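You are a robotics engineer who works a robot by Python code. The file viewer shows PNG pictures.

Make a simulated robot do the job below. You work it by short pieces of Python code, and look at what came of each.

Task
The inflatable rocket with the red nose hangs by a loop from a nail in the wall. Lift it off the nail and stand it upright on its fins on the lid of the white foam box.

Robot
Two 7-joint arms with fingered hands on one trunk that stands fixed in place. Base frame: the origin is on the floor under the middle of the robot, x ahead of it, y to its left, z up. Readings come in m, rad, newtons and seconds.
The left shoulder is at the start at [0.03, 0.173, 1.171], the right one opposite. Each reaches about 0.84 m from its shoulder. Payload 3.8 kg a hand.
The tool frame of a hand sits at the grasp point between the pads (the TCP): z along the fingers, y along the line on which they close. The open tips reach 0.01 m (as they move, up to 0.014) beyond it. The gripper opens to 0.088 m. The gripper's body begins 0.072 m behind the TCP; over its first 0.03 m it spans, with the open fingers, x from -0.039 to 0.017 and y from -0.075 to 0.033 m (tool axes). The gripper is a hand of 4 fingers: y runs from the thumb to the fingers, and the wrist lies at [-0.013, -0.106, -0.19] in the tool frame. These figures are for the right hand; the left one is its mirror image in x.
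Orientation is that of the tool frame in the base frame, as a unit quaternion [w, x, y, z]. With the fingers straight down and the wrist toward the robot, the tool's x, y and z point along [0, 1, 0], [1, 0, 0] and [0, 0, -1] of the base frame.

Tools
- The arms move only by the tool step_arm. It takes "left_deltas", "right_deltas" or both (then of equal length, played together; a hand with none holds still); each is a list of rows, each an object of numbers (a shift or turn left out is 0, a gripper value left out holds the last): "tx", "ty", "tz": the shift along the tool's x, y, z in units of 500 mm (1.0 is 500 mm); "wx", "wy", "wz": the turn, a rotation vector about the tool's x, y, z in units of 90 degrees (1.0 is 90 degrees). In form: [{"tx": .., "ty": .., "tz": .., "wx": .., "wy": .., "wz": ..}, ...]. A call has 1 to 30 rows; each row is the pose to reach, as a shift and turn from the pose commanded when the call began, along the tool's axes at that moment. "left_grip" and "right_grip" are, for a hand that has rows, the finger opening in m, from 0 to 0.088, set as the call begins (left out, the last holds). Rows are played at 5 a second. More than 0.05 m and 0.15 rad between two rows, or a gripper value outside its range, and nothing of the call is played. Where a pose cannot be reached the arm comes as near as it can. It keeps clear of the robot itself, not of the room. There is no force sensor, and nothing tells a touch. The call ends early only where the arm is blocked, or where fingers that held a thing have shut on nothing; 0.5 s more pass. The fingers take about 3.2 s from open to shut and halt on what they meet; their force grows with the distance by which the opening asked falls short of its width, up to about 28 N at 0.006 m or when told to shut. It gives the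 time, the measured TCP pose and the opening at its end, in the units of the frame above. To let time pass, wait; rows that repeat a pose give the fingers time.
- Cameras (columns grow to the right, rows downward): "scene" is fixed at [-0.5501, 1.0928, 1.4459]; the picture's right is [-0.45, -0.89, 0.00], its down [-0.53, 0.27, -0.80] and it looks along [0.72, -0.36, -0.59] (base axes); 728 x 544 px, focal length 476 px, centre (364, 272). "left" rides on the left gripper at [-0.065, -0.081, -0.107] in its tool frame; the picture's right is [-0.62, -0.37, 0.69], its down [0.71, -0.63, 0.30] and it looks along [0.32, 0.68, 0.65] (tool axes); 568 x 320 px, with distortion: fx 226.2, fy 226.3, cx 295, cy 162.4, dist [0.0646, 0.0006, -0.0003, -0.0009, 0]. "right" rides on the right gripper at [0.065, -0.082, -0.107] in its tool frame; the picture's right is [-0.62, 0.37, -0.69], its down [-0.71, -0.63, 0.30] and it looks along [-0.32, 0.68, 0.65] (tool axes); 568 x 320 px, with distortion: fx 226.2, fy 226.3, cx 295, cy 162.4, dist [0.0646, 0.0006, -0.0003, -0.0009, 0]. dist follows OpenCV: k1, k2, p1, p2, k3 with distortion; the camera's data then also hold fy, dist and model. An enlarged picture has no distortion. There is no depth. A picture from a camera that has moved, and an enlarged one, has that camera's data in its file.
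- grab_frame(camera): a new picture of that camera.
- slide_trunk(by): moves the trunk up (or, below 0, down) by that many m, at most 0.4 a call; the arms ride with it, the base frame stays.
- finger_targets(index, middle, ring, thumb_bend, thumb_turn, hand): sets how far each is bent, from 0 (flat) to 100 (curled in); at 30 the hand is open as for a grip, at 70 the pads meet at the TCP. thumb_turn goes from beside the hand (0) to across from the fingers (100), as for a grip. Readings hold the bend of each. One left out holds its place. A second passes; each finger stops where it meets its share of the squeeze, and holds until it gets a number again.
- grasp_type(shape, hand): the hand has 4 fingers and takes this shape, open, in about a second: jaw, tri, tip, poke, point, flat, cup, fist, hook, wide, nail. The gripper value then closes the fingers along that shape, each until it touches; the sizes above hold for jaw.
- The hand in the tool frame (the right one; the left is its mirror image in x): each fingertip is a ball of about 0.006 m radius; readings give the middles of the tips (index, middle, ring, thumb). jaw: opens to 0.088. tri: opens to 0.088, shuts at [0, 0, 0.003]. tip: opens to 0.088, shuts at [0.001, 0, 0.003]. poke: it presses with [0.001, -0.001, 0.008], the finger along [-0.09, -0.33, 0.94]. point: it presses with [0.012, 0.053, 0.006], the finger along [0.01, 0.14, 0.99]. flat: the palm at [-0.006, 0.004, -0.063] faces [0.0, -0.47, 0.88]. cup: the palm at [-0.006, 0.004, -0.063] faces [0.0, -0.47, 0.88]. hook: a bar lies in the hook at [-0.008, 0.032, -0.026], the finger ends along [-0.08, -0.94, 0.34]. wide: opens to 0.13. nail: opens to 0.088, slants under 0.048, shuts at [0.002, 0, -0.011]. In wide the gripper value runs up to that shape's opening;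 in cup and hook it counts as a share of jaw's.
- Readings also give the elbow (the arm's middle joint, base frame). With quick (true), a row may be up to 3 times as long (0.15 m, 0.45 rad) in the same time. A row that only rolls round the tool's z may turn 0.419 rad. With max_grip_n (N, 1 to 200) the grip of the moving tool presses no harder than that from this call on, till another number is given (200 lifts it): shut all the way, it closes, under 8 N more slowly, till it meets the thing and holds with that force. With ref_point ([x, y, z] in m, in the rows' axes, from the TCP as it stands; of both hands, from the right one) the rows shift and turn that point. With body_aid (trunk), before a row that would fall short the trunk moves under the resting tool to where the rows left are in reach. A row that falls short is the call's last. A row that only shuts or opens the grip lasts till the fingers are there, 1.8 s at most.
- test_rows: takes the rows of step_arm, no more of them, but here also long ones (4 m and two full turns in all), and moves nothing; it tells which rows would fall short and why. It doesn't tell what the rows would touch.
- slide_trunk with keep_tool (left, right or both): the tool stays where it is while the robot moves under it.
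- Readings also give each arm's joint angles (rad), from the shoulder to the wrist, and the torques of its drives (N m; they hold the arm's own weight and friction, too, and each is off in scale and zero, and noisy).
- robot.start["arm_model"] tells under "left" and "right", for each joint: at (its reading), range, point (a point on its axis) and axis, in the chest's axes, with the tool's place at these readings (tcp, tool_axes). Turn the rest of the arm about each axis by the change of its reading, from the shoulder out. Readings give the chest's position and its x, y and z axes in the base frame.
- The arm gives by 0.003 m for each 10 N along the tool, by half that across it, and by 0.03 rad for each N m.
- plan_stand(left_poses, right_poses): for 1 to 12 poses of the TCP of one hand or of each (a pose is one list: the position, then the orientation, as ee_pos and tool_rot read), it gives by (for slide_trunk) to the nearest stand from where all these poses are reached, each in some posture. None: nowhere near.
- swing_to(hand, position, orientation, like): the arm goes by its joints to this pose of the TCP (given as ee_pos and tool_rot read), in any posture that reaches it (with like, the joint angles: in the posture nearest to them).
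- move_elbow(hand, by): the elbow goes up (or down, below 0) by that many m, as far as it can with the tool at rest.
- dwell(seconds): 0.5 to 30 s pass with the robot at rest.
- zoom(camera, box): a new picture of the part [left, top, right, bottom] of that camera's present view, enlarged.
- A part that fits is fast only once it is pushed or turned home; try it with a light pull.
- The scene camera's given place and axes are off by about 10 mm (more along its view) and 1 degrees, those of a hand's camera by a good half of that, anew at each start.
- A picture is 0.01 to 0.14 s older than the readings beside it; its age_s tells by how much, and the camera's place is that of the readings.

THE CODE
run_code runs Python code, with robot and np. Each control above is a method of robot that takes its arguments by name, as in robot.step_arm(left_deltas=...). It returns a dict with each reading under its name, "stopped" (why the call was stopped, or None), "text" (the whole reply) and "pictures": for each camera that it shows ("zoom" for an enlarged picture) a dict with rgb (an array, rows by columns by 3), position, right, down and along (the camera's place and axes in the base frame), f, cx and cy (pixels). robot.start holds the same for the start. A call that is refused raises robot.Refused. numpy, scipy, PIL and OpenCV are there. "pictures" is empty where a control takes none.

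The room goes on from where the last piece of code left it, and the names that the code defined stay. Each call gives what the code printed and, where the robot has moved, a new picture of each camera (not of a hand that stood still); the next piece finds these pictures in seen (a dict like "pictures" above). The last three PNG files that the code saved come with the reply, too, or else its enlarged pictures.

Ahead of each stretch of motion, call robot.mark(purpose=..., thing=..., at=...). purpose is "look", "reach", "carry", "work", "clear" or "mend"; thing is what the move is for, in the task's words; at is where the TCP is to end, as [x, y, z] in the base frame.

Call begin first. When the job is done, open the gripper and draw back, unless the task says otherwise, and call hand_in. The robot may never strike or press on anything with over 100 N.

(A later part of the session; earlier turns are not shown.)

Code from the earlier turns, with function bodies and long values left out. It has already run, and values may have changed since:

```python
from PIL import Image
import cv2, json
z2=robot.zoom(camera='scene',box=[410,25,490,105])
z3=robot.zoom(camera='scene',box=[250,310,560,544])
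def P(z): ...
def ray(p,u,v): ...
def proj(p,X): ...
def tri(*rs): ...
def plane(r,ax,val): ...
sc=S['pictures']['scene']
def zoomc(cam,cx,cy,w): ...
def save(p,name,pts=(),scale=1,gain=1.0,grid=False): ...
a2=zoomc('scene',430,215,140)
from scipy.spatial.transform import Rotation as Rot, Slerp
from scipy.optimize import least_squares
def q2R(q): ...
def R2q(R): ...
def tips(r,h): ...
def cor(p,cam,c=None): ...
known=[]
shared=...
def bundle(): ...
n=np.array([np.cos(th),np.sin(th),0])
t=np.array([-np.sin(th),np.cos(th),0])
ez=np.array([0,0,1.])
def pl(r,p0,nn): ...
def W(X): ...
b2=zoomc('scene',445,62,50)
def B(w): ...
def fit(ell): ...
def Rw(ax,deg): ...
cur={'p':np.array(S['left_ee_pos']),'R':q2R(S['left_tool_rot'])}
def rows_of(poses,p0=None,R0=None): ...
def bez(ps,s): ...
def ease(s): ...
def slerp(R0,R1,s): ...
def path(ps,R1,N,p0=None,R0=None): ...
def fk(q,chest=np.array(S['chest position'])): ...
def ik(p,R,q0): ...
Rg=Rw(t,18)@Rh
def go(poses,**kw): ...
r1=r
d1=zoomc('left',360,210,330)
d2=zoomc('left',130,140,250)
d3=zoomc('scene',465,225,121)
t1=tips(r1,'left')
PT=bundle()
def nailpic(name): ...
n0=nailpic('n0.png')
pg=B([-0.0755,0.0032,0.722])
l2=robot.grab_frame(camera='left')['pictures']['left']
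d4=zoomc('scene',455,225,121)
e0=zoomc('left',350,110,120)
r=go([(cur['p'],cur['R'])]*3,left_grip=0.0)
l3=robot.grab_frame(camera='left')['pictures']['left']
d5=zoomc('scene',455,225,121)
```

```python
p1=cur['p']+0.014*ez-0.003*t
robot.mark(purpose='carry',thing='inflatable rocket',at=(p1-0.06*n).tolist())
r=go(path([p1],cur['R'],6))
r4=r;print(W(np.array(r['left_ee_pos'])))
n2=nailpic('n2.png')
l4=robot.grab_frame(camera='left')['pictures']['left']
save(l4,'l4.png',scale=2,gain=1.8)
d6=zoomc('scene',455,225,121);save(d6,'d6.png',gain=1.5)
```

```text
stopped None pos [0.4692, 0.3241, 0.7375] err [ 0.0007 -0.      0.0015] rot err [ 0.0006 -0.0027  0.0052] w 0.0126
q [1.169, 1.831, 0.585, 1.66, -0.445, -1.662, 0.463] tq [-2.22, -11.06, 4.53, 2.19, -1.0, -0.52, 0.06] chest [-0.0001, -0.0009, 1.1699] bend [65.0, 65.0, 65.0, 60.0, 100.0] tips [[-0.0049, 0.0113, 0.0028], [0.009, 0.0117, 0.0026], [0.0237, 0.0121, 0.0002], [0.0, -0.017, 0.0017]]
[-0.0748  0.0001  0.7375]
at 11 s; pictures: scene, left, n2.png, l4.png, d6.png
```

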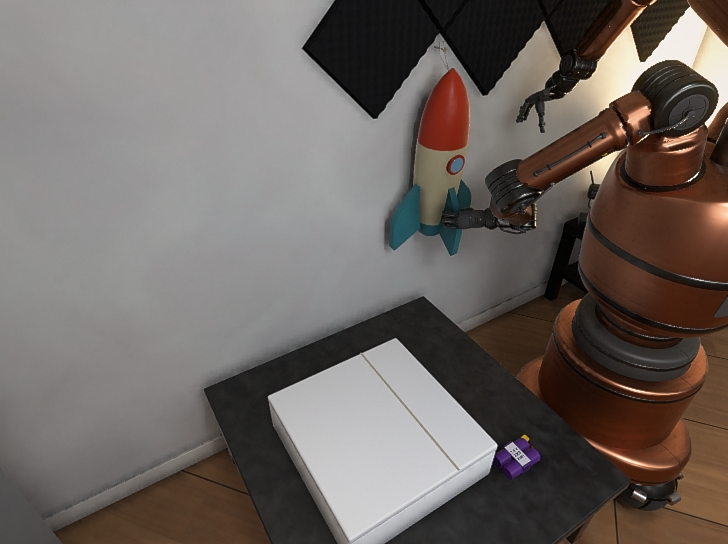

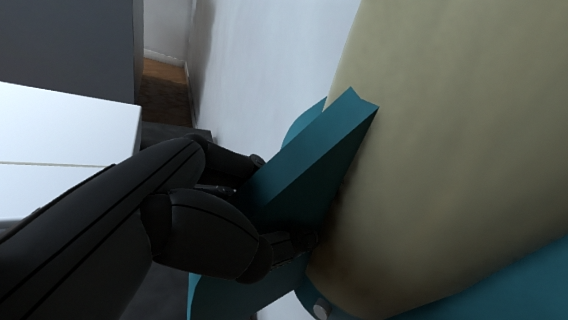

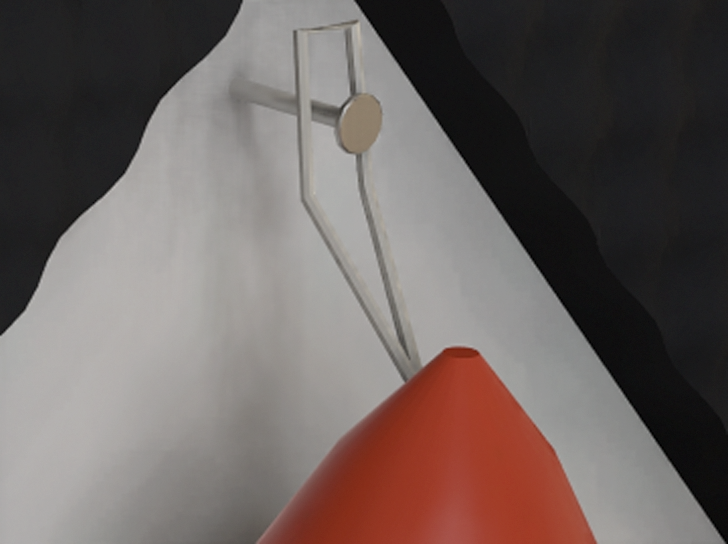

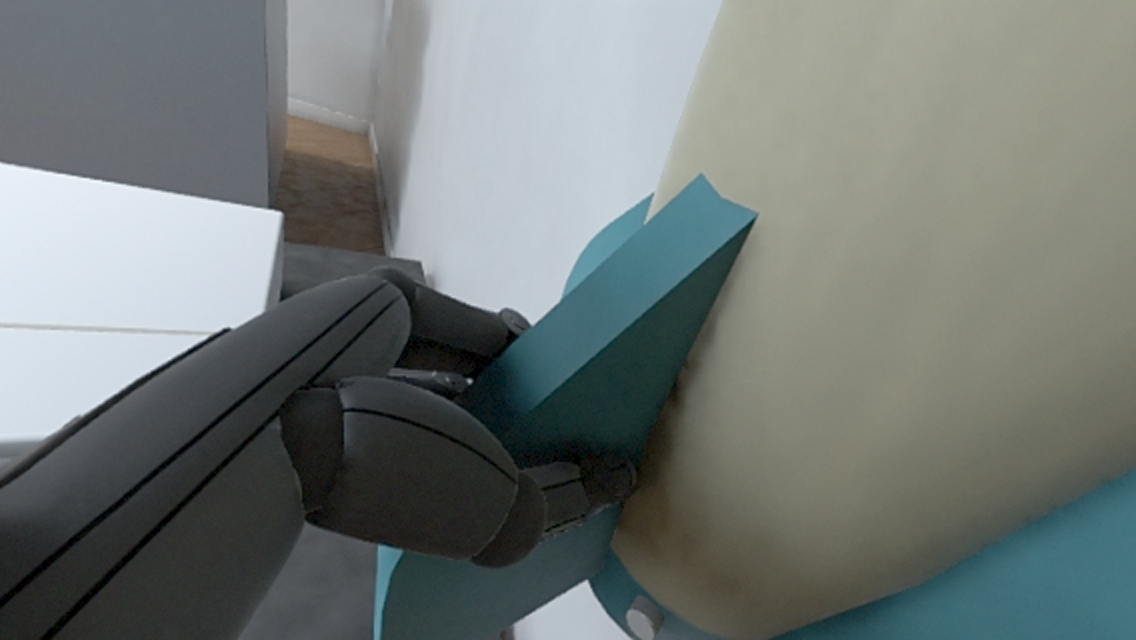

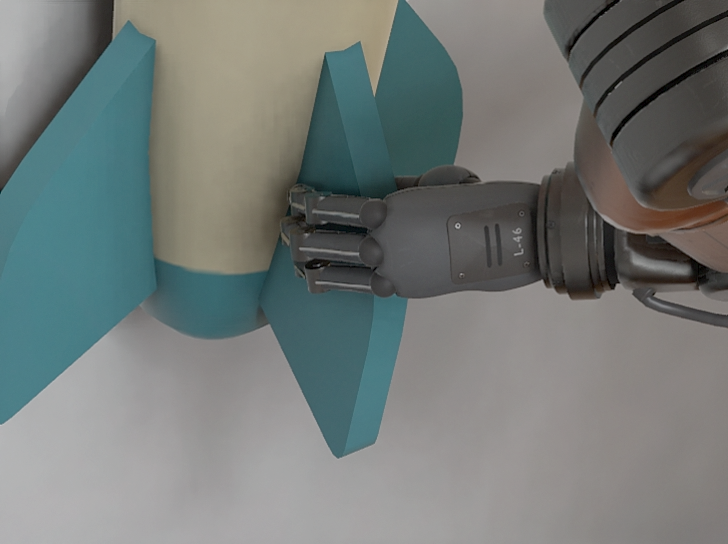

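```python
def onplane(p,cam,uv,ax,val):
    w=[0,0,0];w[ax]=val
    return pl(ray(cor(p,cam),*uv),B(w),[n,t,ez][ax])
# reference features (picture, camera, zoom args, pixel, 3D point in the hanging pose)
F=[]
for uv,ax,val in [((452,158),1,.0128),((483,150),1,-.0086),((166,472),0,.0005),((458,506),1,.0128),((490,495),1,-.0086),((286,127),0,.008),((307,144),0,-.0135),((520,109),0,-.011),((571,185),0,-.008),((498,40),1,.0018)]:
    F.append((a2,'scene',(430,212,140),uv,onplane(a2,'scene',uv,ax,val),38 if uv in[(498,40),(571,185)] else 14))
for uv,ax,val in [((467,423),1,.0018),((317,268),1,.0093),((376,260),1,-.0057)]:
    F.append((n0,'scene',(445,62,60),uv,onplane(n0,'scene',uv,ax,val),24))
for X in (PT['ffL'],PT['ffR']):
    uv0=[(699,171),(753,213)][0 if X is PT['ffL'] else 1]
    Xp=onplane(l2,'left',(uv0[0]/2,uv0[1]/2),0,-0.0725)
    uv=tuple(np.round(proj(cor(e0,'left'),Xp)).astype(int))
    F.append((e0,'left',(350,110,120),uv,onplane(e0,'left',uv,0,-0.0725),20))
F.append((l2,'left',None,(320,308),onplane(l2,'left',(320,308),1,-0.035),9))
def track(verbose=True):
    cache={};obs=[]
    for p,cam,za,uv,X,h in F:
        if (cam,za) not in cache: cache[(cam,za)]=zoomc(cam,*za) if za else robot.grab_frame(camera=cam)['pictures'][cam]
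        q=cache[(cam,za)]
        g=proj(cor(q,cam),X+cur['p']-pg)
        T=p['rgb'][uv[1]-h:uv[1]+h+1,uv[0]-h:uv[0]+h+1].astype(np.float32)
        s=30;x0=max(0,int(g[0])-h-s);y0=max(0,int(g[1])-h-s)
        I=q['rgb'][y0:int(g[1])+h+s,x0:int(g[0])+h+s].astype(np.float32)
        M=cv2.matchTemplate(I,T,cv2.TM_CCOEFF_NORMED);_,m,_,(i,j)=cv2.minMaxLoc(M)
        if not(0<i<M.shape[1]-1 and 0<j<M.shape[0]-1): continue
        sub=lambda a,b,c:0.5*(a-c)/(a-2*b+c)
        u=x0+i+h+sub(*M[j,i-1:i+2]);v=y0+j+h+sub(*M[j-1:j+2,i])
        obs.append((cor(q,cam),X,(u,v),m,uv))
    def res(x):
        R=Rot.from_rotvec(x[3:]).as_matrix();r=[]
        for q,X,uv,m,_ in obs:
            Y=R@(X-pg)+pg+x[:3]
            r+=list((proj(q,Y)-uv)/q['f']*((Y-q['position'])@q['along'])*1000)
        return np.array(r)
    s=least_squares(res,np.r_[cur['p']-pg,0,0,0],loss='soft_l1',f_scale=0.3)
    if verbose:
        for o,e in zip(obs,s.fun.reshape(-1,2)): print(o[4],round(o[3],2),e)
    R=Rot.from_rotvec(s.x[3:]).as_matrix()
    print('rot n,t,z',s.x[3:]@n,s.x[3:]@t,s.x[5],'shift',s.x[:3]@n,s.x[:3]@t,s.x[2])
    print('slot middle',W(R@(B([0.0125,0.0018,1.161])-pg)+pg+s.x[:3]))
    return s.x
xr=track()
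```

```text
(452, 158) 0.99 [-0.2316  0.322 ]
(483, 150) 0.98 [-0.1352  0.1403]
(166, 472) 0.99 [-0.0513  0.0536]
(458, 506) 0.98 [0.0631 0.4607]
(490, 495) 0.98 [0.101 0.057]
(286, 127) 0.95 [0.2172 0.3618]
(307, 144) 0.98 [-0.1702 -0.0263]
(520, 109) 0.96 [-0.3751 -0.2844]
(571, 185) 0.97 [ 0.2521 -0.1079]
(467, 423) 0.99 [-0.0805 -0.134 ]
(317, 268) 0.94 [ 0.1031 -0.0471]
(376, 260) 0.96 [0.3127 0.9802]
(np.int64(283), np.int64(44)) 0.98 [ 0.7184 -0.2626]
(np.int64(410), np.int64(143)) 0.99 [ 0.8152 -0.2256]
rot n,t,z -0.016129907428222547 0.005045065219260137 0.013882385681164901 shift -0.0015643410933824564 -0.003768696120680772 0.014644343939505842
slot middle [0.0131 0.0063 1.1752]
at 11 s; pictures: 050_zoom.png, 051_zoom.png, 052_zoom.png
```

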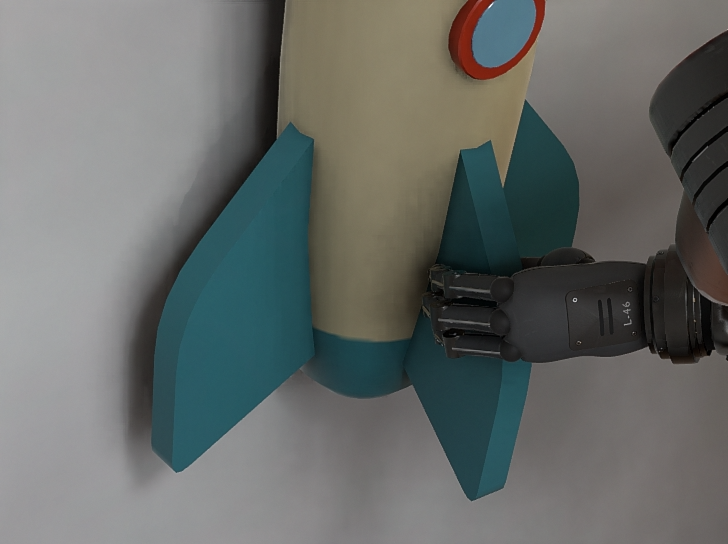

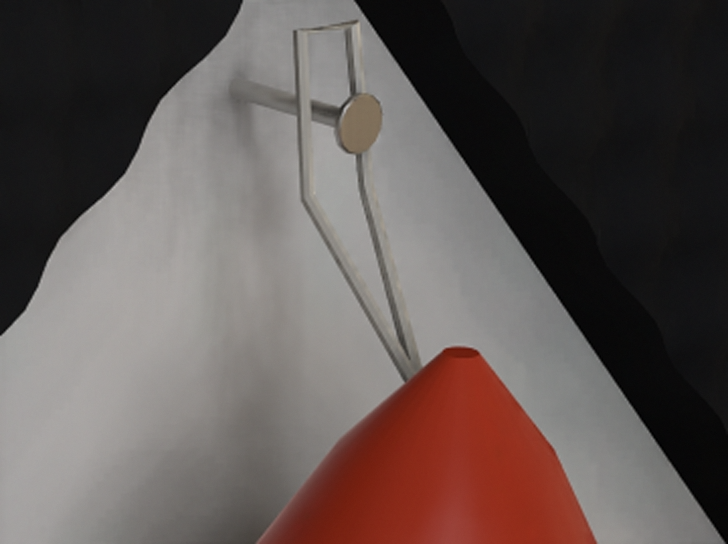

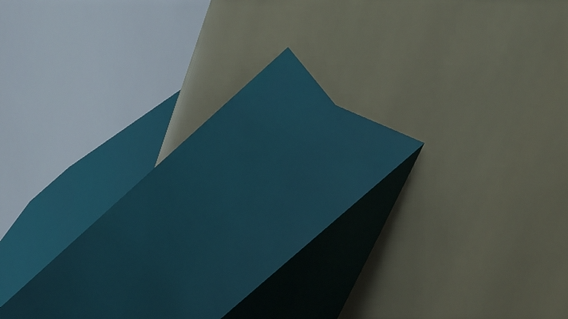

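```python
r=go(path([cur['p']-0.0045*t-0.0005*n],cur['R'],3))
print(W(np.array(r['left_ee_pos'])))
xr=track(False)
n3=nailpic('n3.png')
```

```text
stopped None pos [0.4706, 0.3191, 0.7369] err [ 0.0021 -0.0005  0.0009] rot err [-0.0014 -0.0028  0.0012] w 0.0127
q [1.162, 1.838, 0.585, 1.66, -0.445, -1.67, 0.459] tq [-2.51, -9.89, 4.49, 2.29, -0.8, -0.63, -0.03] chest [-0.0001, -0.0009, 1.1699] bend [65.0, 65.0, 65.0, 60.0, 100.0] tips [[-0.0059, 0.0122, 0.0025], [0.009, 0.0117, 0.0026], [0.0237, 0.0121, 0.0002], [0.0, -0.017, 0.0017]]
[-0.0739 -0.005   0.7369]
rot n,t,z -0.013323654151216129 -0.014903637118226015 0.03959931249122622 shift -0.003171267225860893 -0.009121445684211004 0.014465039404006157
slot middle [0.0026 0.0019 1.1767]
at 12 s; pictures: scene, left, n3.png
```

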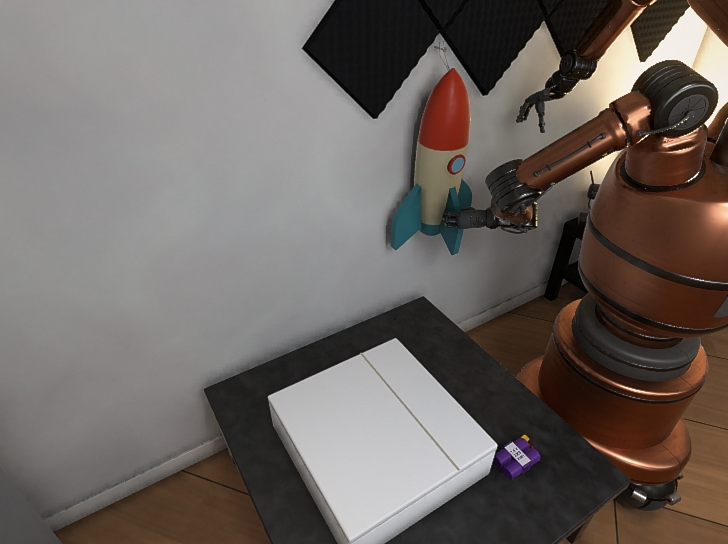

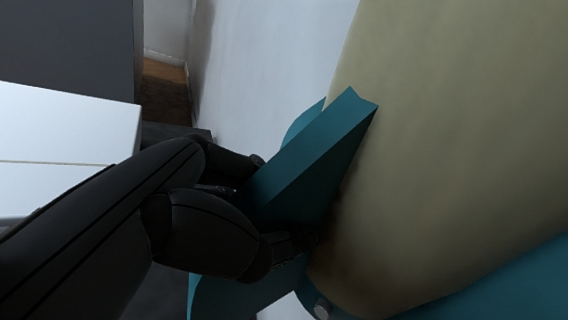

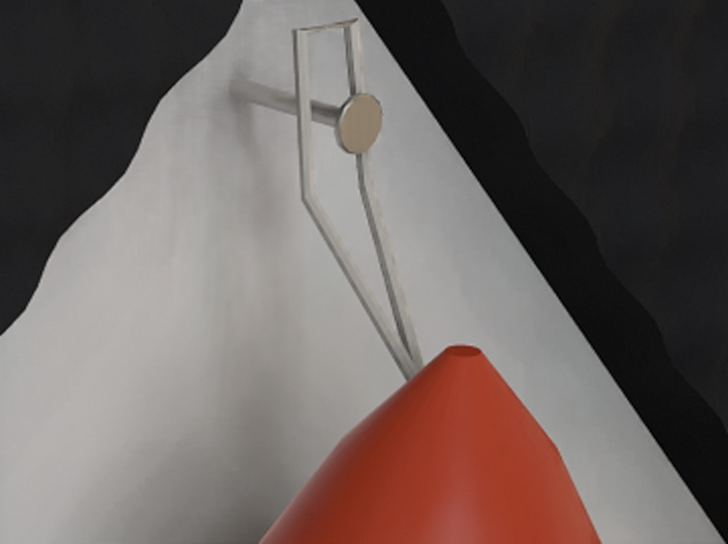

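```python
r5=r
xr=track(True)
l5=robot.grab_frame(camera='left')['pictures']['left']
def g8(p): return np.clip(255*(p['rgb'].mean(2)/255.)**(1/2.0),0,255).astype(np.uint8)
im=np.dstack([g8(l2),g8(l4),g8(l5)])
Image.fromarray(cv2.resize(im[60:320,160:568],None,fx=3,fy=3,interpolation=cv2.INTER_CUBIC)).save('o1.png')
f1=zoomc('scene',430,215,140)
Image.fromarray(cv2.resize(np.dstack([g8(a2),g8(f1),g8(f1)]),None,fx=2,fy=2)).save('o2.png')
Image.fromarray(np.dstack([g8(n2),g8(n3),g8(n3)])).save('o3.png')
```

```text
(452, 158) 0.99 [3.4976 1.4404]
(483, 150) 0.97 [3.3783 1.1265]
(166, 472) 0.98 [-0.2712 -0.4607]
(458, 506) 0.98 [-0.1903  0.9985]
(490, 495) 0.98 [-0.3519  0.5328]
(286, 127) 0.86 [ 2.6121 -0.0943]
(307, 144) 0.98 [ 3.1128 -0.1862]
(520, 109) 0.93 [0.4005 0.1114]
(571, 185) 0.97 [-1.4242 -0.8319]
(317, 268) 0.76 [-2.2411  0.223 ]
(376, 260) 0.11 [-0.8147 -3.3117]
(np.int64(283), np.int64(44)) 0.97 [ 0.016  -0.4068]
(np.int64(410), np.int64(143)) 0.99 [0.4984 0.1229]
rot n,t,z -0.012449653980857052 -0.013174509863921288 0.03837803057220557 shift -0.003262668419780157 -0.009007829122567415 0.014475696348229431
slot middle [0.0033 0.0015 1.1766]
at 12 s; pictures: o1.png, o2.png, o3.png
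```

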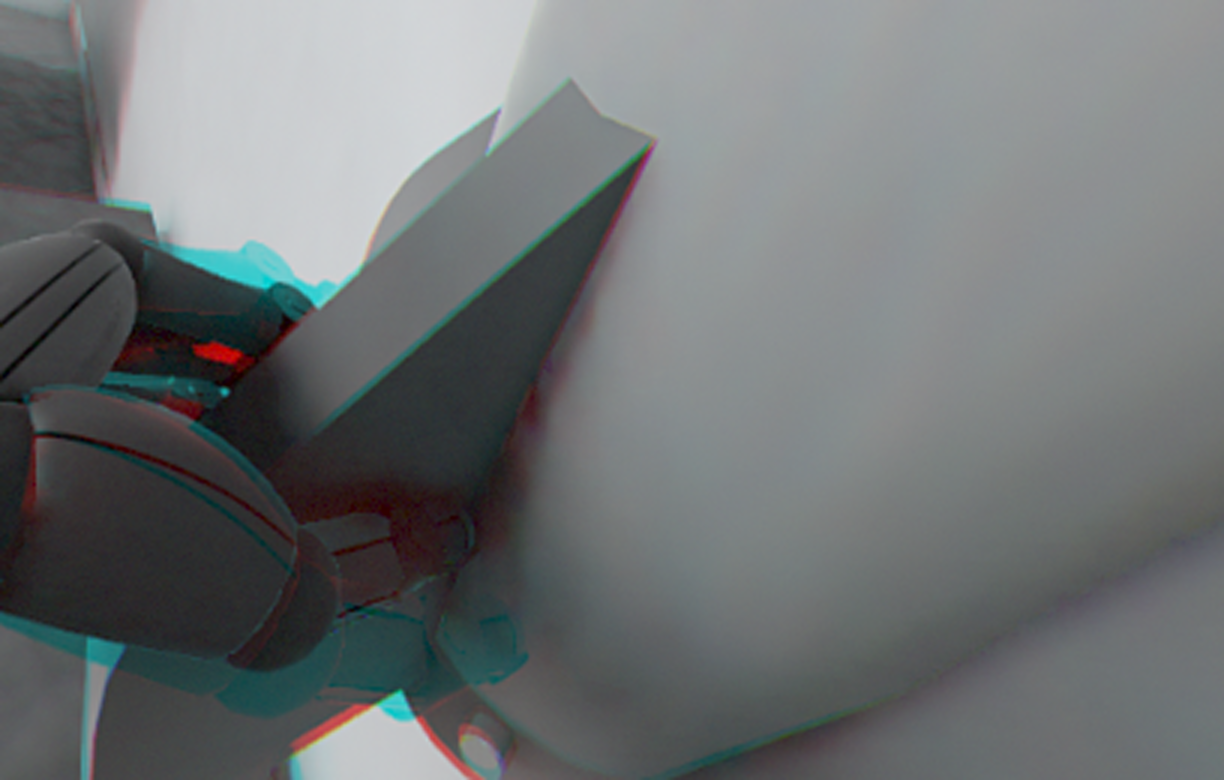

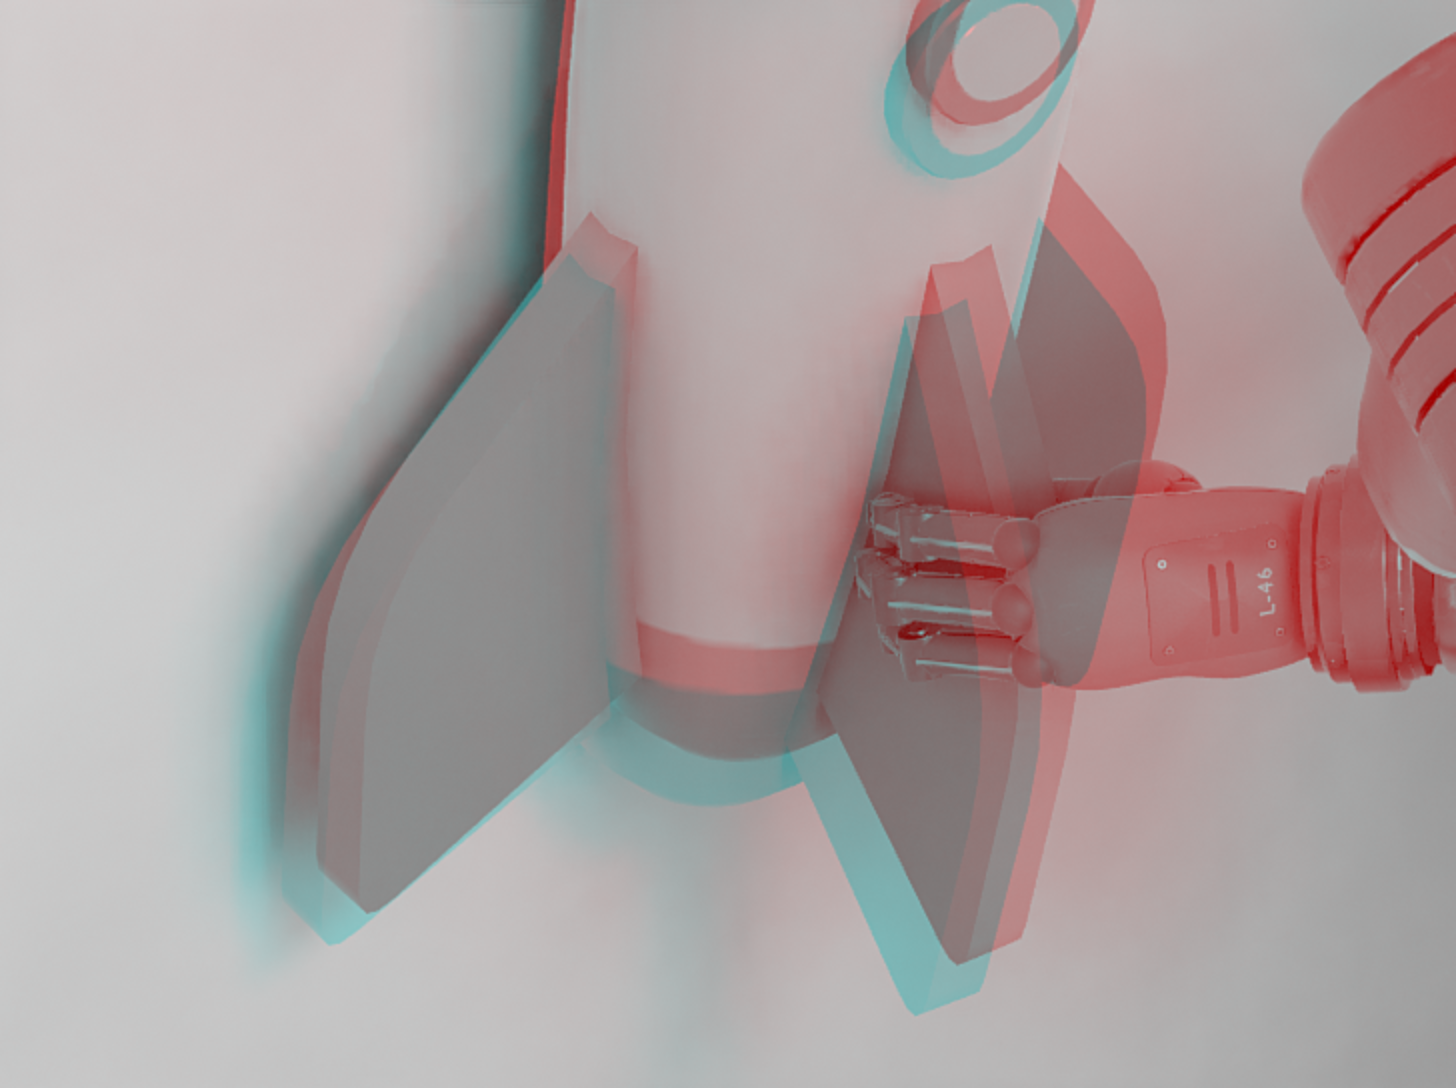

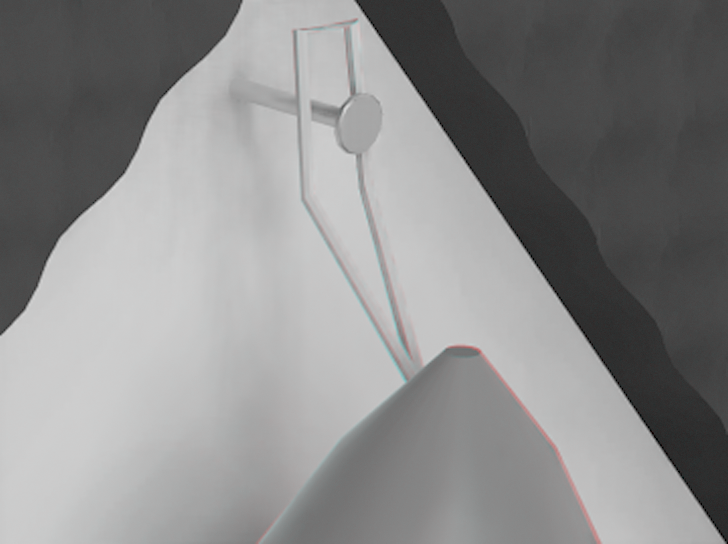

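```python
def track(x0,verbose=False,s=40):
    cache={};obs=[]
    R0=Rot.from_rotvec(x0[3:]).as_matrix()
    for p,cam,za,uv,X,h in F:
        if (cam,za) not in cache: cache[(cam,za)]=zoomc(cam,*za) if za else robot.grab_frame(camera=cam)['pictures'][cam]
        q=cache[(cam,za)]
        g=proj(cor(q,cam),R0@(X-pg)+pg+x0[:3])
        T=p['rgb'][uv[1]-h:uv[1]+h+1,uv[0]-h:uv[0]+h+1].astype(np.float32)
        ss=s if p is n0 else 20
        xa=max(0,int(g[0])-h-ss);y0=max(0,int(g[1])-h-ss)
        I=q['rgb'][y0:max(0,int(g[1])+h+ss),xa:max(0,int(g[0])+h+ss)].astype(np.float32)
        if I.shape[0]<T.shape[0]+3 or I.shape[1]<T.shape[1]+3: continue
        M=cv2.matchTemplate(I,T,cv2.TM_CCOEFF_NORMED);_,m,_,(i,j)=cv2.minMaxLoc(M)
        if m<0.88 or not(0<i<M.shape[1]-1 and 0<j<M.shape[0]-1): continue
        sub=lambda a,b,c:0.5*(a-c)/(a-2*b+c)
        u=xa+i+h+sub(*M[j,i-1:i+2]);v=y0+j+h+sub(*M[j-1:j+2,i])
        obs.append((cor(q,cam),X,(u,v),m,uv))
    def res(x):
        R=Rot.from_rotvec(x[3:]).as_matrix();r=[]
        for q,X,uv,m,_ in obs:
            Y=R@(X-pg)+pg+x[:3]
            r+=list((proj(q,Y)-uv)/q['f']*((Y-q['position'])@q['along'])*1000)
        return np.array(r)
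    s=least_squares(res,x0,loss='soft_l1',f_scale=0.3)
    if verbose:
        for o,e in zip(obs,s.fun.reshape(-1,2)): print(o[4],round(o[3],2),e)
    R=Rot.from_rotvec(s.x[3:]).as_matrix()
    print(len(obs),'pts rms',s.fun.std().round(2),'rot n,t,z',np.array([s.x[3:]@n,s.x[3:]@t,s.x[5]]),'shift',np.array([s.x[:3]@n,s.x[:3]@t,s.x[2]]))
    print('slot middle',W(R@(B([0.0125,0.0018,1.161])-pg)+pg+s.x[:3]))
    return s.x
xr=track(np.r_[-0.002*n-0.008*t+0.0146*ez,-0.026*n+0.005*t+0.014*ez])
r=go(path([cur['p']],Rot.from_rotvec(0.02*n).as_matrix()@cur['R'],4))
xr=track(xr)
n4=nailpic('n4.png')
```

```text
13 pts rms 0.58 rot n,t,z [-0.024   0.0061  0.019 ] shift [-0.0015 -0.0081  0.0147]
slot middle [0.0136 0.0059 1.1751]
stopped None pos [0.4699, 0.3195, 0.7348] err [ 0.0014 -0.0001 -0.0012] rot err [-0.0009 -0.0039  0.0037] w 0.0122
q [1.155, 1.845, 0.579, 1.648, -0.45, -1.682, 0.452] tq [-2.34, -9.82, 4.17, 1.94, -0.86, -0.49, -0.01] chest [-0.0001, -0.0009, 1.1699] bend [65.0, 65.0, 65.0, 60.0, 100.0] tips [[-0.0059, 0.0122, 0.0025], [0.009, 0.0117, 0.0026], [0.0237, 0.0121, 0.0002], [-0.001, -0.0164, 0.0025]]
14 pts rms 0.43 rot n,t,z [-0.0259  0.0065  0.0132] shift [-0.0015 -0.0085  0.0145]
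slot middle [0.0138 0.0058 1.1747]
at 13 s; pictures: scene, n4.png
```

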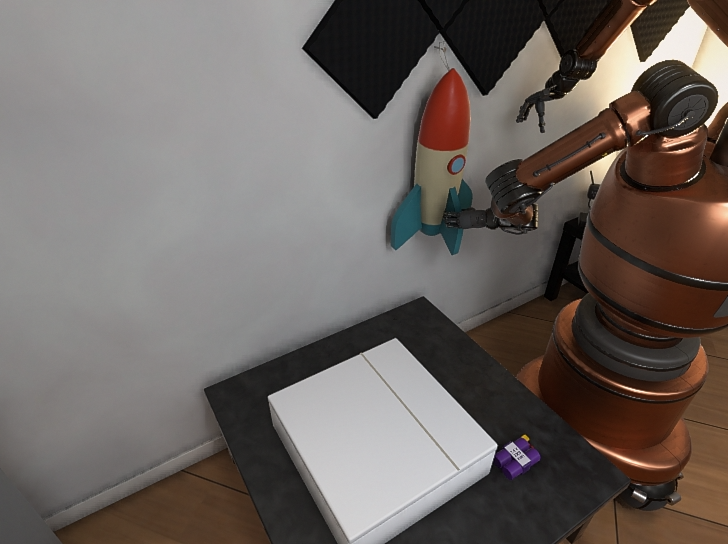

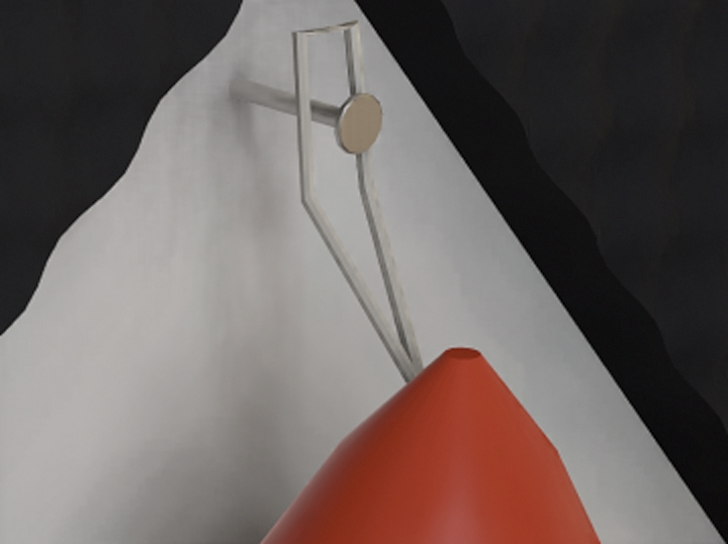

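```python
r6=r
h6=zoomc('left',350,110,120)
r=go(path([cur['p']],Rot.from_rotvec(0.025*n).as_matrix()@cur['R'],3))
xr=track(xr)
n5=nailpic('n5.png')
h7=zoomc('left',350,110,120)
Image.fromarray(np.dstack([g8(e0),g8(h6),g8(h7)])).save('o1.png')
```

```text
stopped None pos [0.4696, 0.3194, 0.7351] err [ 0.0011 -0.0002 -0.0009] rot err [-0.0045  0.0017  0.0047] w 0.0124
q [1.148, 1.845, 0.574, 1.644, -0.449, -1.695, 0.436] tq [-2.3, -9.74, 4.06, 1.94, -0.85, -0.49, -0.01] chest [-0.0001, -0.0009, 1.1699] bend [65.0, 65.0, 66.0, 60.0, 100.0] tips [[-0.0059, 0.0122, 0.0025], [0.009, 0.0117, 0.0026], [0.0227, 0.011, 0.0002], [-0.001, -0.0164, 0.0025]]
13 pts rms 0.47 rot n,t,z [-0.0237  0.0074  0.0194] shift [-0.0019 -0.0085  0.0147]
slot middle [0.0138 0.0054 1.175 ]
at 14 s; pictures: scene, n5.png, o1.png
```

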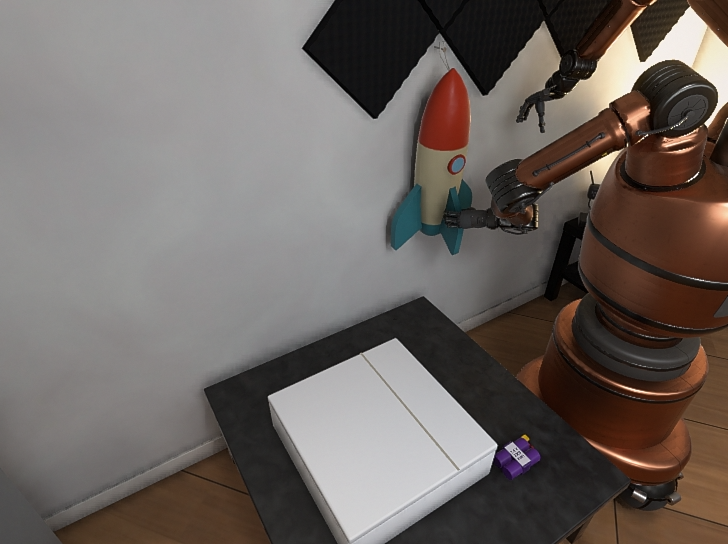

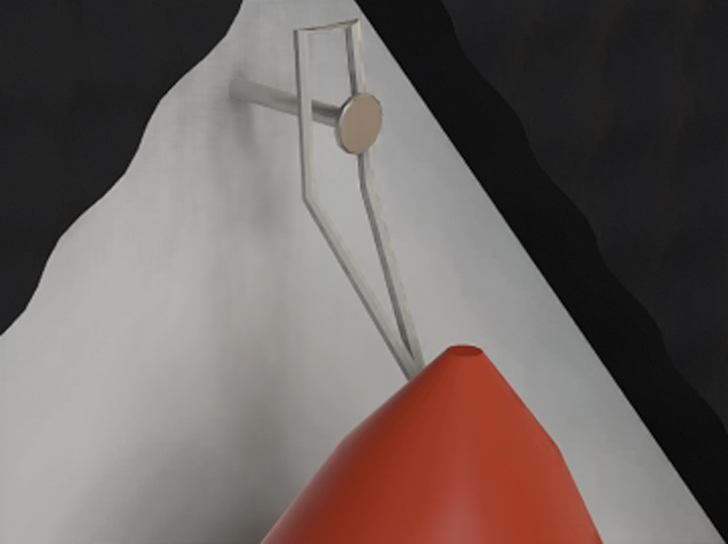

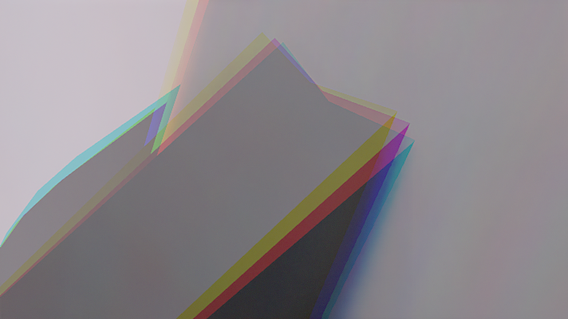

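```python
r7=r
r=go(path([cur['p']],Rot.from_rotvec(0.02*n).as_matrix()@cur['R'],2))
xr=track(xr)
n6=nailpic('n6.png')
h8=zoomc('left',350,110,120)
Image.fromarray(np.dstack([g8(h6),g8(h7),g8(h8)])).save('o1.png')
d7=zoomc('scene',455,218,70);save(d7,'d7.png',gain=1.8)
```

```text
stopped None pos [0.4694, 0.3192, 0.7343] err [ 0.0009 -0.0004 -0.0017] rot err [-0.0061  0.0022  0.0033] w 0.0124
q [1.143, 1.85, 0.569, 1.634, -0.454, -1.703, 0.431] tq [-2.41, -10.23, 4.21, 1.93, -0.78, -0.51, -0.02] chest [-0.0001, -0.0009, 1.1699] bend [65.0, 65.0, 66.0, 60.0, 100.0] tips [[-0.0059, 0.0122, 0.0025], [0.009, 0.0117, 0.0026], [0.0227, 0.011, 0.0002], [-0.001, -0.0164, 0.0025]]
13 pts rms 0.47 rot n,t,z [-0.0097  0.009   0.02  ] shift [-0.0018 -0.009   0.0138]
slot middle [ 0.0146 -0.0012  1.174 ]
at 15 s; pictures: scene, n6.png, o1.png, d7.png
```

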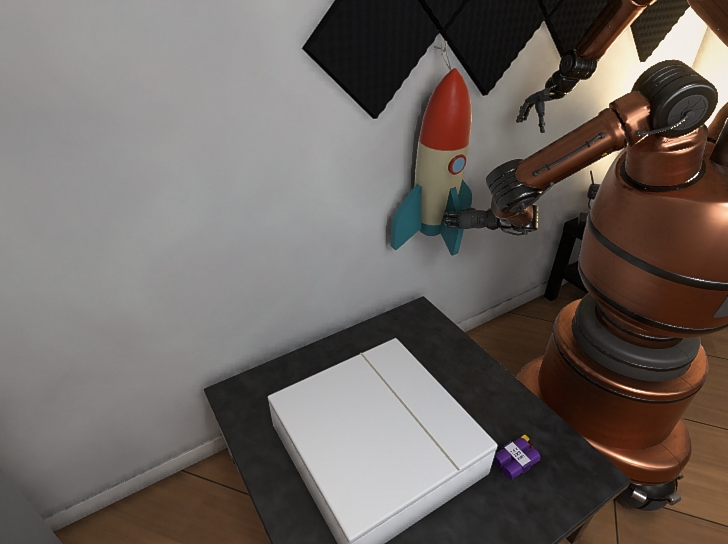

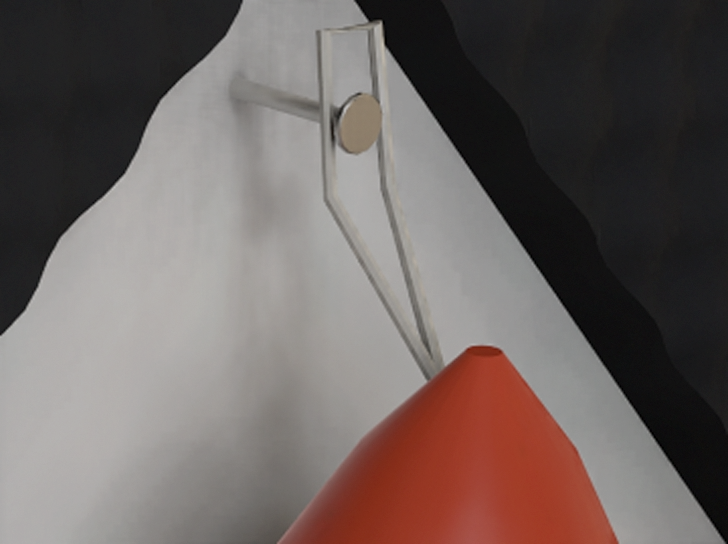

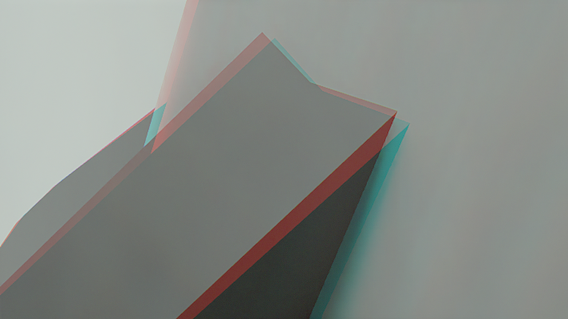

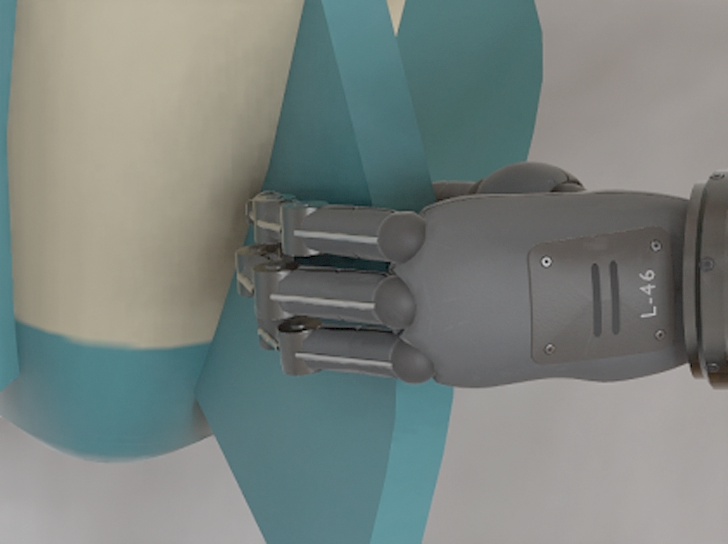

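```python
r=go([(cur['p']+0.0027*t-0.001*n,cur['R']),(cur['p']+0.0027*t-0.004*n,cur['R'])])
xr=track(xr+np.r_[0.0027*t-0.004*n,0,0,0])
n7=nailpic('n7.png')
h9=zoomc('left',350,110,120)
Image.fromarray(np.dstack([g8(h8),g8(h9),g8(h9)])).save('o1.png')
```

```text
stopped None pos [0.4644, 0.3206, 0.7364] err [ 0.0002 -0.0012  0.0004] rot err [-0.0061  0.0022  0.0033] w 0.0123
q [1.154, 1.841, 0.56, 1.649, -0.457, -1.707, 0.435] tq [-2.25, -10.24, 4.23, 2.03, -0.76, -0.62, -0.04] chest [-0.0001, -0.0009, 1.1699] bend [65.0, 65.0, 66.0, 60.0, 100.0] tips [[-0.0059, 0.0122, 0.0025], [0.009, 0.0117, 0.0026], [0.0227, 0.011, 0.0002], [-0.001, -0.0164, 0.0025]]
11 pts rms 0.28 rot n,t,z [-0.0094  0.0298  0.0176] shift [-0.0061 -0.0054  0.0151]
slot middle [0.0194 0.0022 1.1733]
at 16 s; pictures: scene, left, n7.png, o1.png
```

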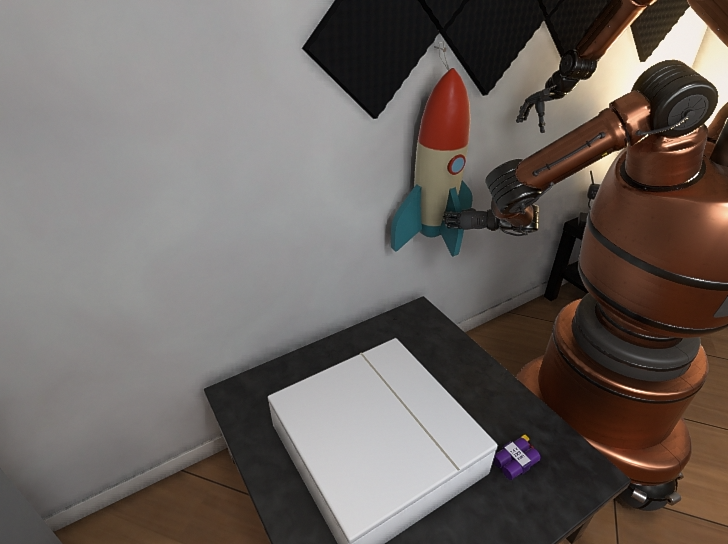

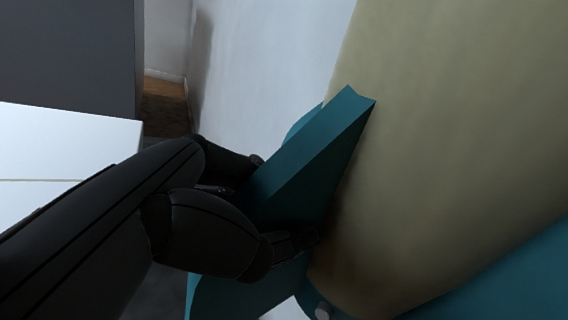

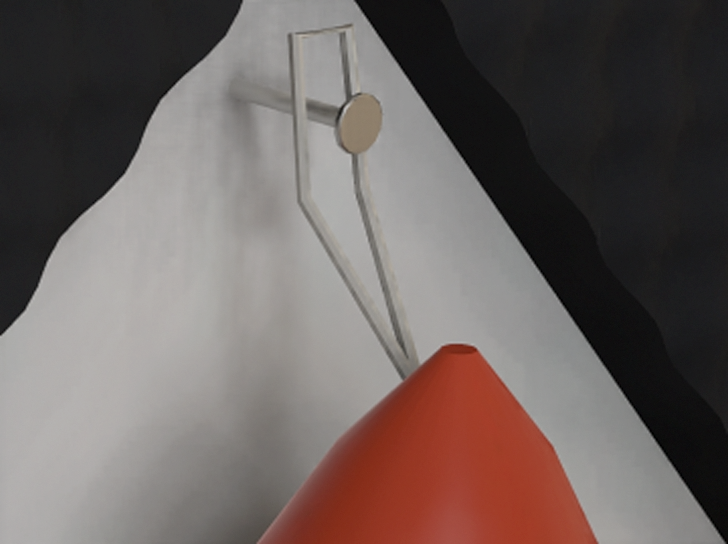

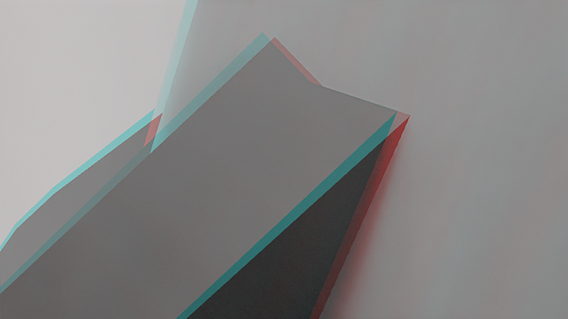

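```python
r=go(path([cur['p']],Rot.from_rotvec(-0.05*t).as_matrix()@cur['R'],4))
xr=track(xr,s=60)
n8=nailpic('n8.png')
h10=zoomc('left',350,110,120)
Image.fromarray(np.dstack([g8(h9),g8(h10),g8(h10)])).save('o1.png')
```

```text
stopped None pos [0.4644, 0.3208, 0.7364] err [ 0.0002 -0.001   0.0004] rot err [-0.0032  0.0008  0.0006] w 0.0118
q [1.152, 1.859, 0.55, 1.614, -0.499, -1.717, 0.478] tq [-1.83, -9.84, 4.0, 2.37, -0.87, -0.74, 0.03] chest [0.0, -0.0009, 1.1699] bend [64.0, 65.0, 66.0, 60.0, 100.0] tips [[-0.0059, 0.0122, 0.0025], [0.009, 0.0117, 0.0026], [0.0227, 0.011, 0.0002], [-0.001, -0.0164, 0.0025]]
13 pts rms 0.44 rot n,t,z [-0.0096  0.0206  0.0101] shift [-0.0056 -0.0056  0.0144]
slot middle [0.0159 0.0013 1.1735]
at 17 s; pictures: scene, n8.png, o1.png
```

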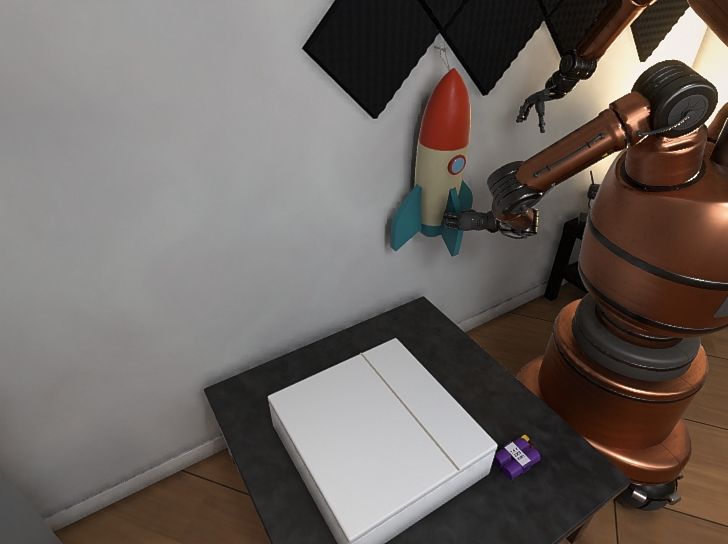

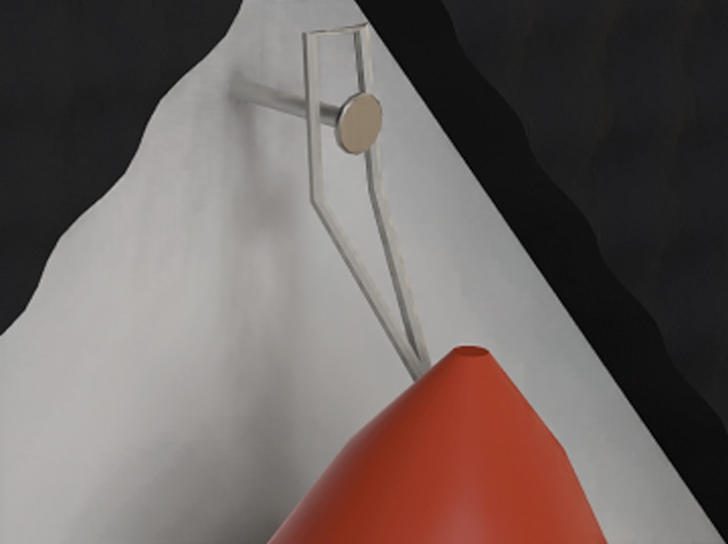

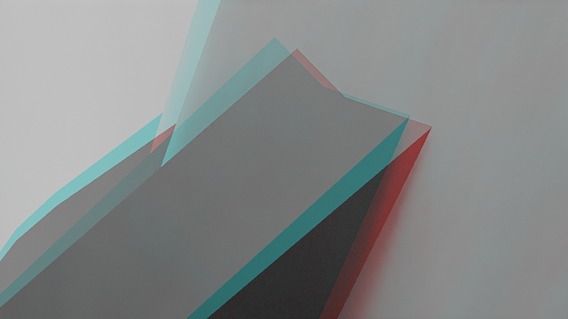

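```python
r=go(path([cur['p']-0.014*n],cur['R'],6))
xr=track(xr+np.r_[-0.014*n,0,0,0],s=60)
n9=nailpic('n9.png')
h11=zoomc('left',350,110,120)
Image.fromarray(np.dstack([g8(h10),g8(h11),g8(h11)])).save('o1.png')
```

```text
stopped None pos [0.451, 0.3199, 0.7358] err [ 0.0007 -0.0005 -0.0002] rot err [-0.0028  0.0007  0.0034] w 0.0117
q [1.171, 1.859, 0.525, 1.646, -0.515, -1.747, 0.482] tq [-2.05, -10.18, 3.79, 2.38, -0.96, -0.75, -0.04] chest [-0.0001, -0.0008, 1.1699] bend [64.0, 65.0, 66.0, 60.0, 100.0] tips [[-0.0074, 0.012, 0.0022], [0.009, 0.0117, 0.0026], [0.0227, 0.011, 0.0002], [-0.0007, -0.0173, 0.0017]]
13 pts rms 0.31 rot n,t,z [-0.0045  0.0424  0.0074] shift [-0.0192 -0.0055  0.0144]
slot middle [ 0.0118 -0.001   1.1712]
at 18 s; pictures: scene, left, n9.png, o1.png
```

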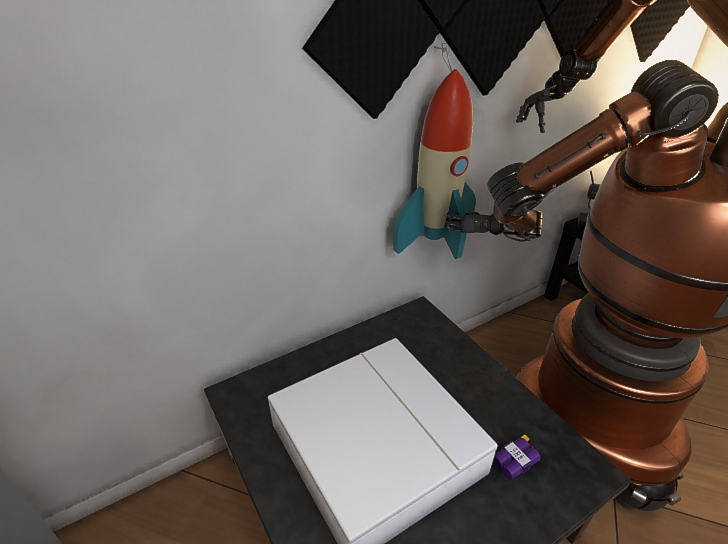

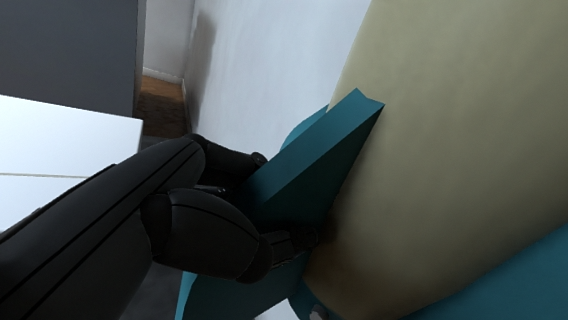

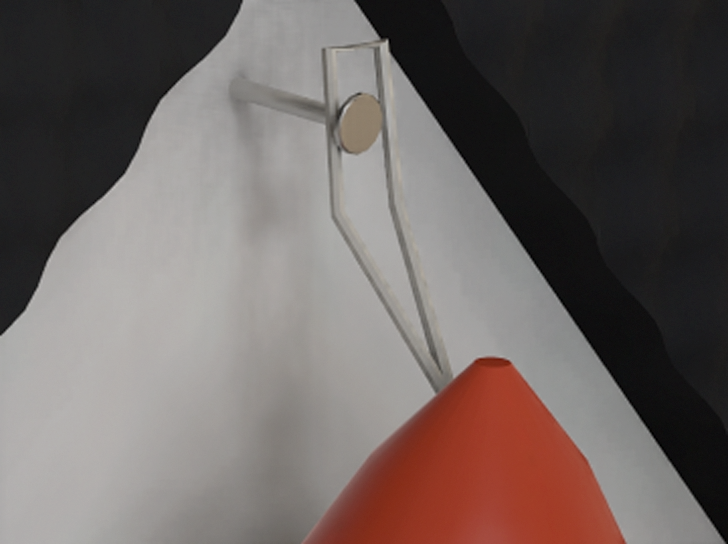

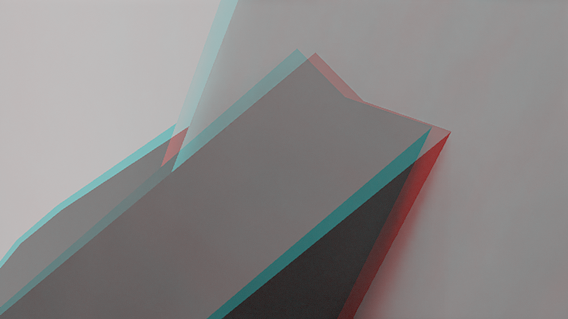

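```python
p0=cur['p'].copy()
r=go([(p0+(0.0035*t+0.0015*ez)*s,cur['R']) for s in (0.3,0.55,0.8,1)])
xr=track(xr+np.r_[0.0035*t+0.0015*ez,0,0,0],s=60)
n10=nailpic('n10.png')
h12=zoomc('left',350,110,120)
Image.fromarray(np.dstack([g8(h11),g8(h12),g8(h12)])).save('o1.png')
```

```text
stopped None pos [0.4496, 0.324, 0.7371] err [-0.0003  0.0002 -0.0004] rot err [-0.0025  0.0022  0.0063] w 0.0117
q [1.178, 1.847, 0.524, 1.656, -0.515, -1.745, 0.483] tq [-2.11, -10.38, 4.15, 2.51, -0.84, -0.63, -0.06] chest [0.0, -0.0009, 1.1699] bend [64.0, 65.0, 66.0, 60.0, 100.0] tips [[-0.0074, 0.012, 0.0022], [0.009, 0.0117, 0.0026], [0.0227, 0.011, 0.0002], [-0.0007, -0.0173, 0.0017]]
14 pts rms 0.26 rot n,t,z [0.0042 0.0451 0.005 ] shift [-0.0197 -0.0017  0.0164]
slot middle [ 0.0125 -0.0013  1.1729]
at 19 s; pictures: scene, left, n10.png, o1.png
```

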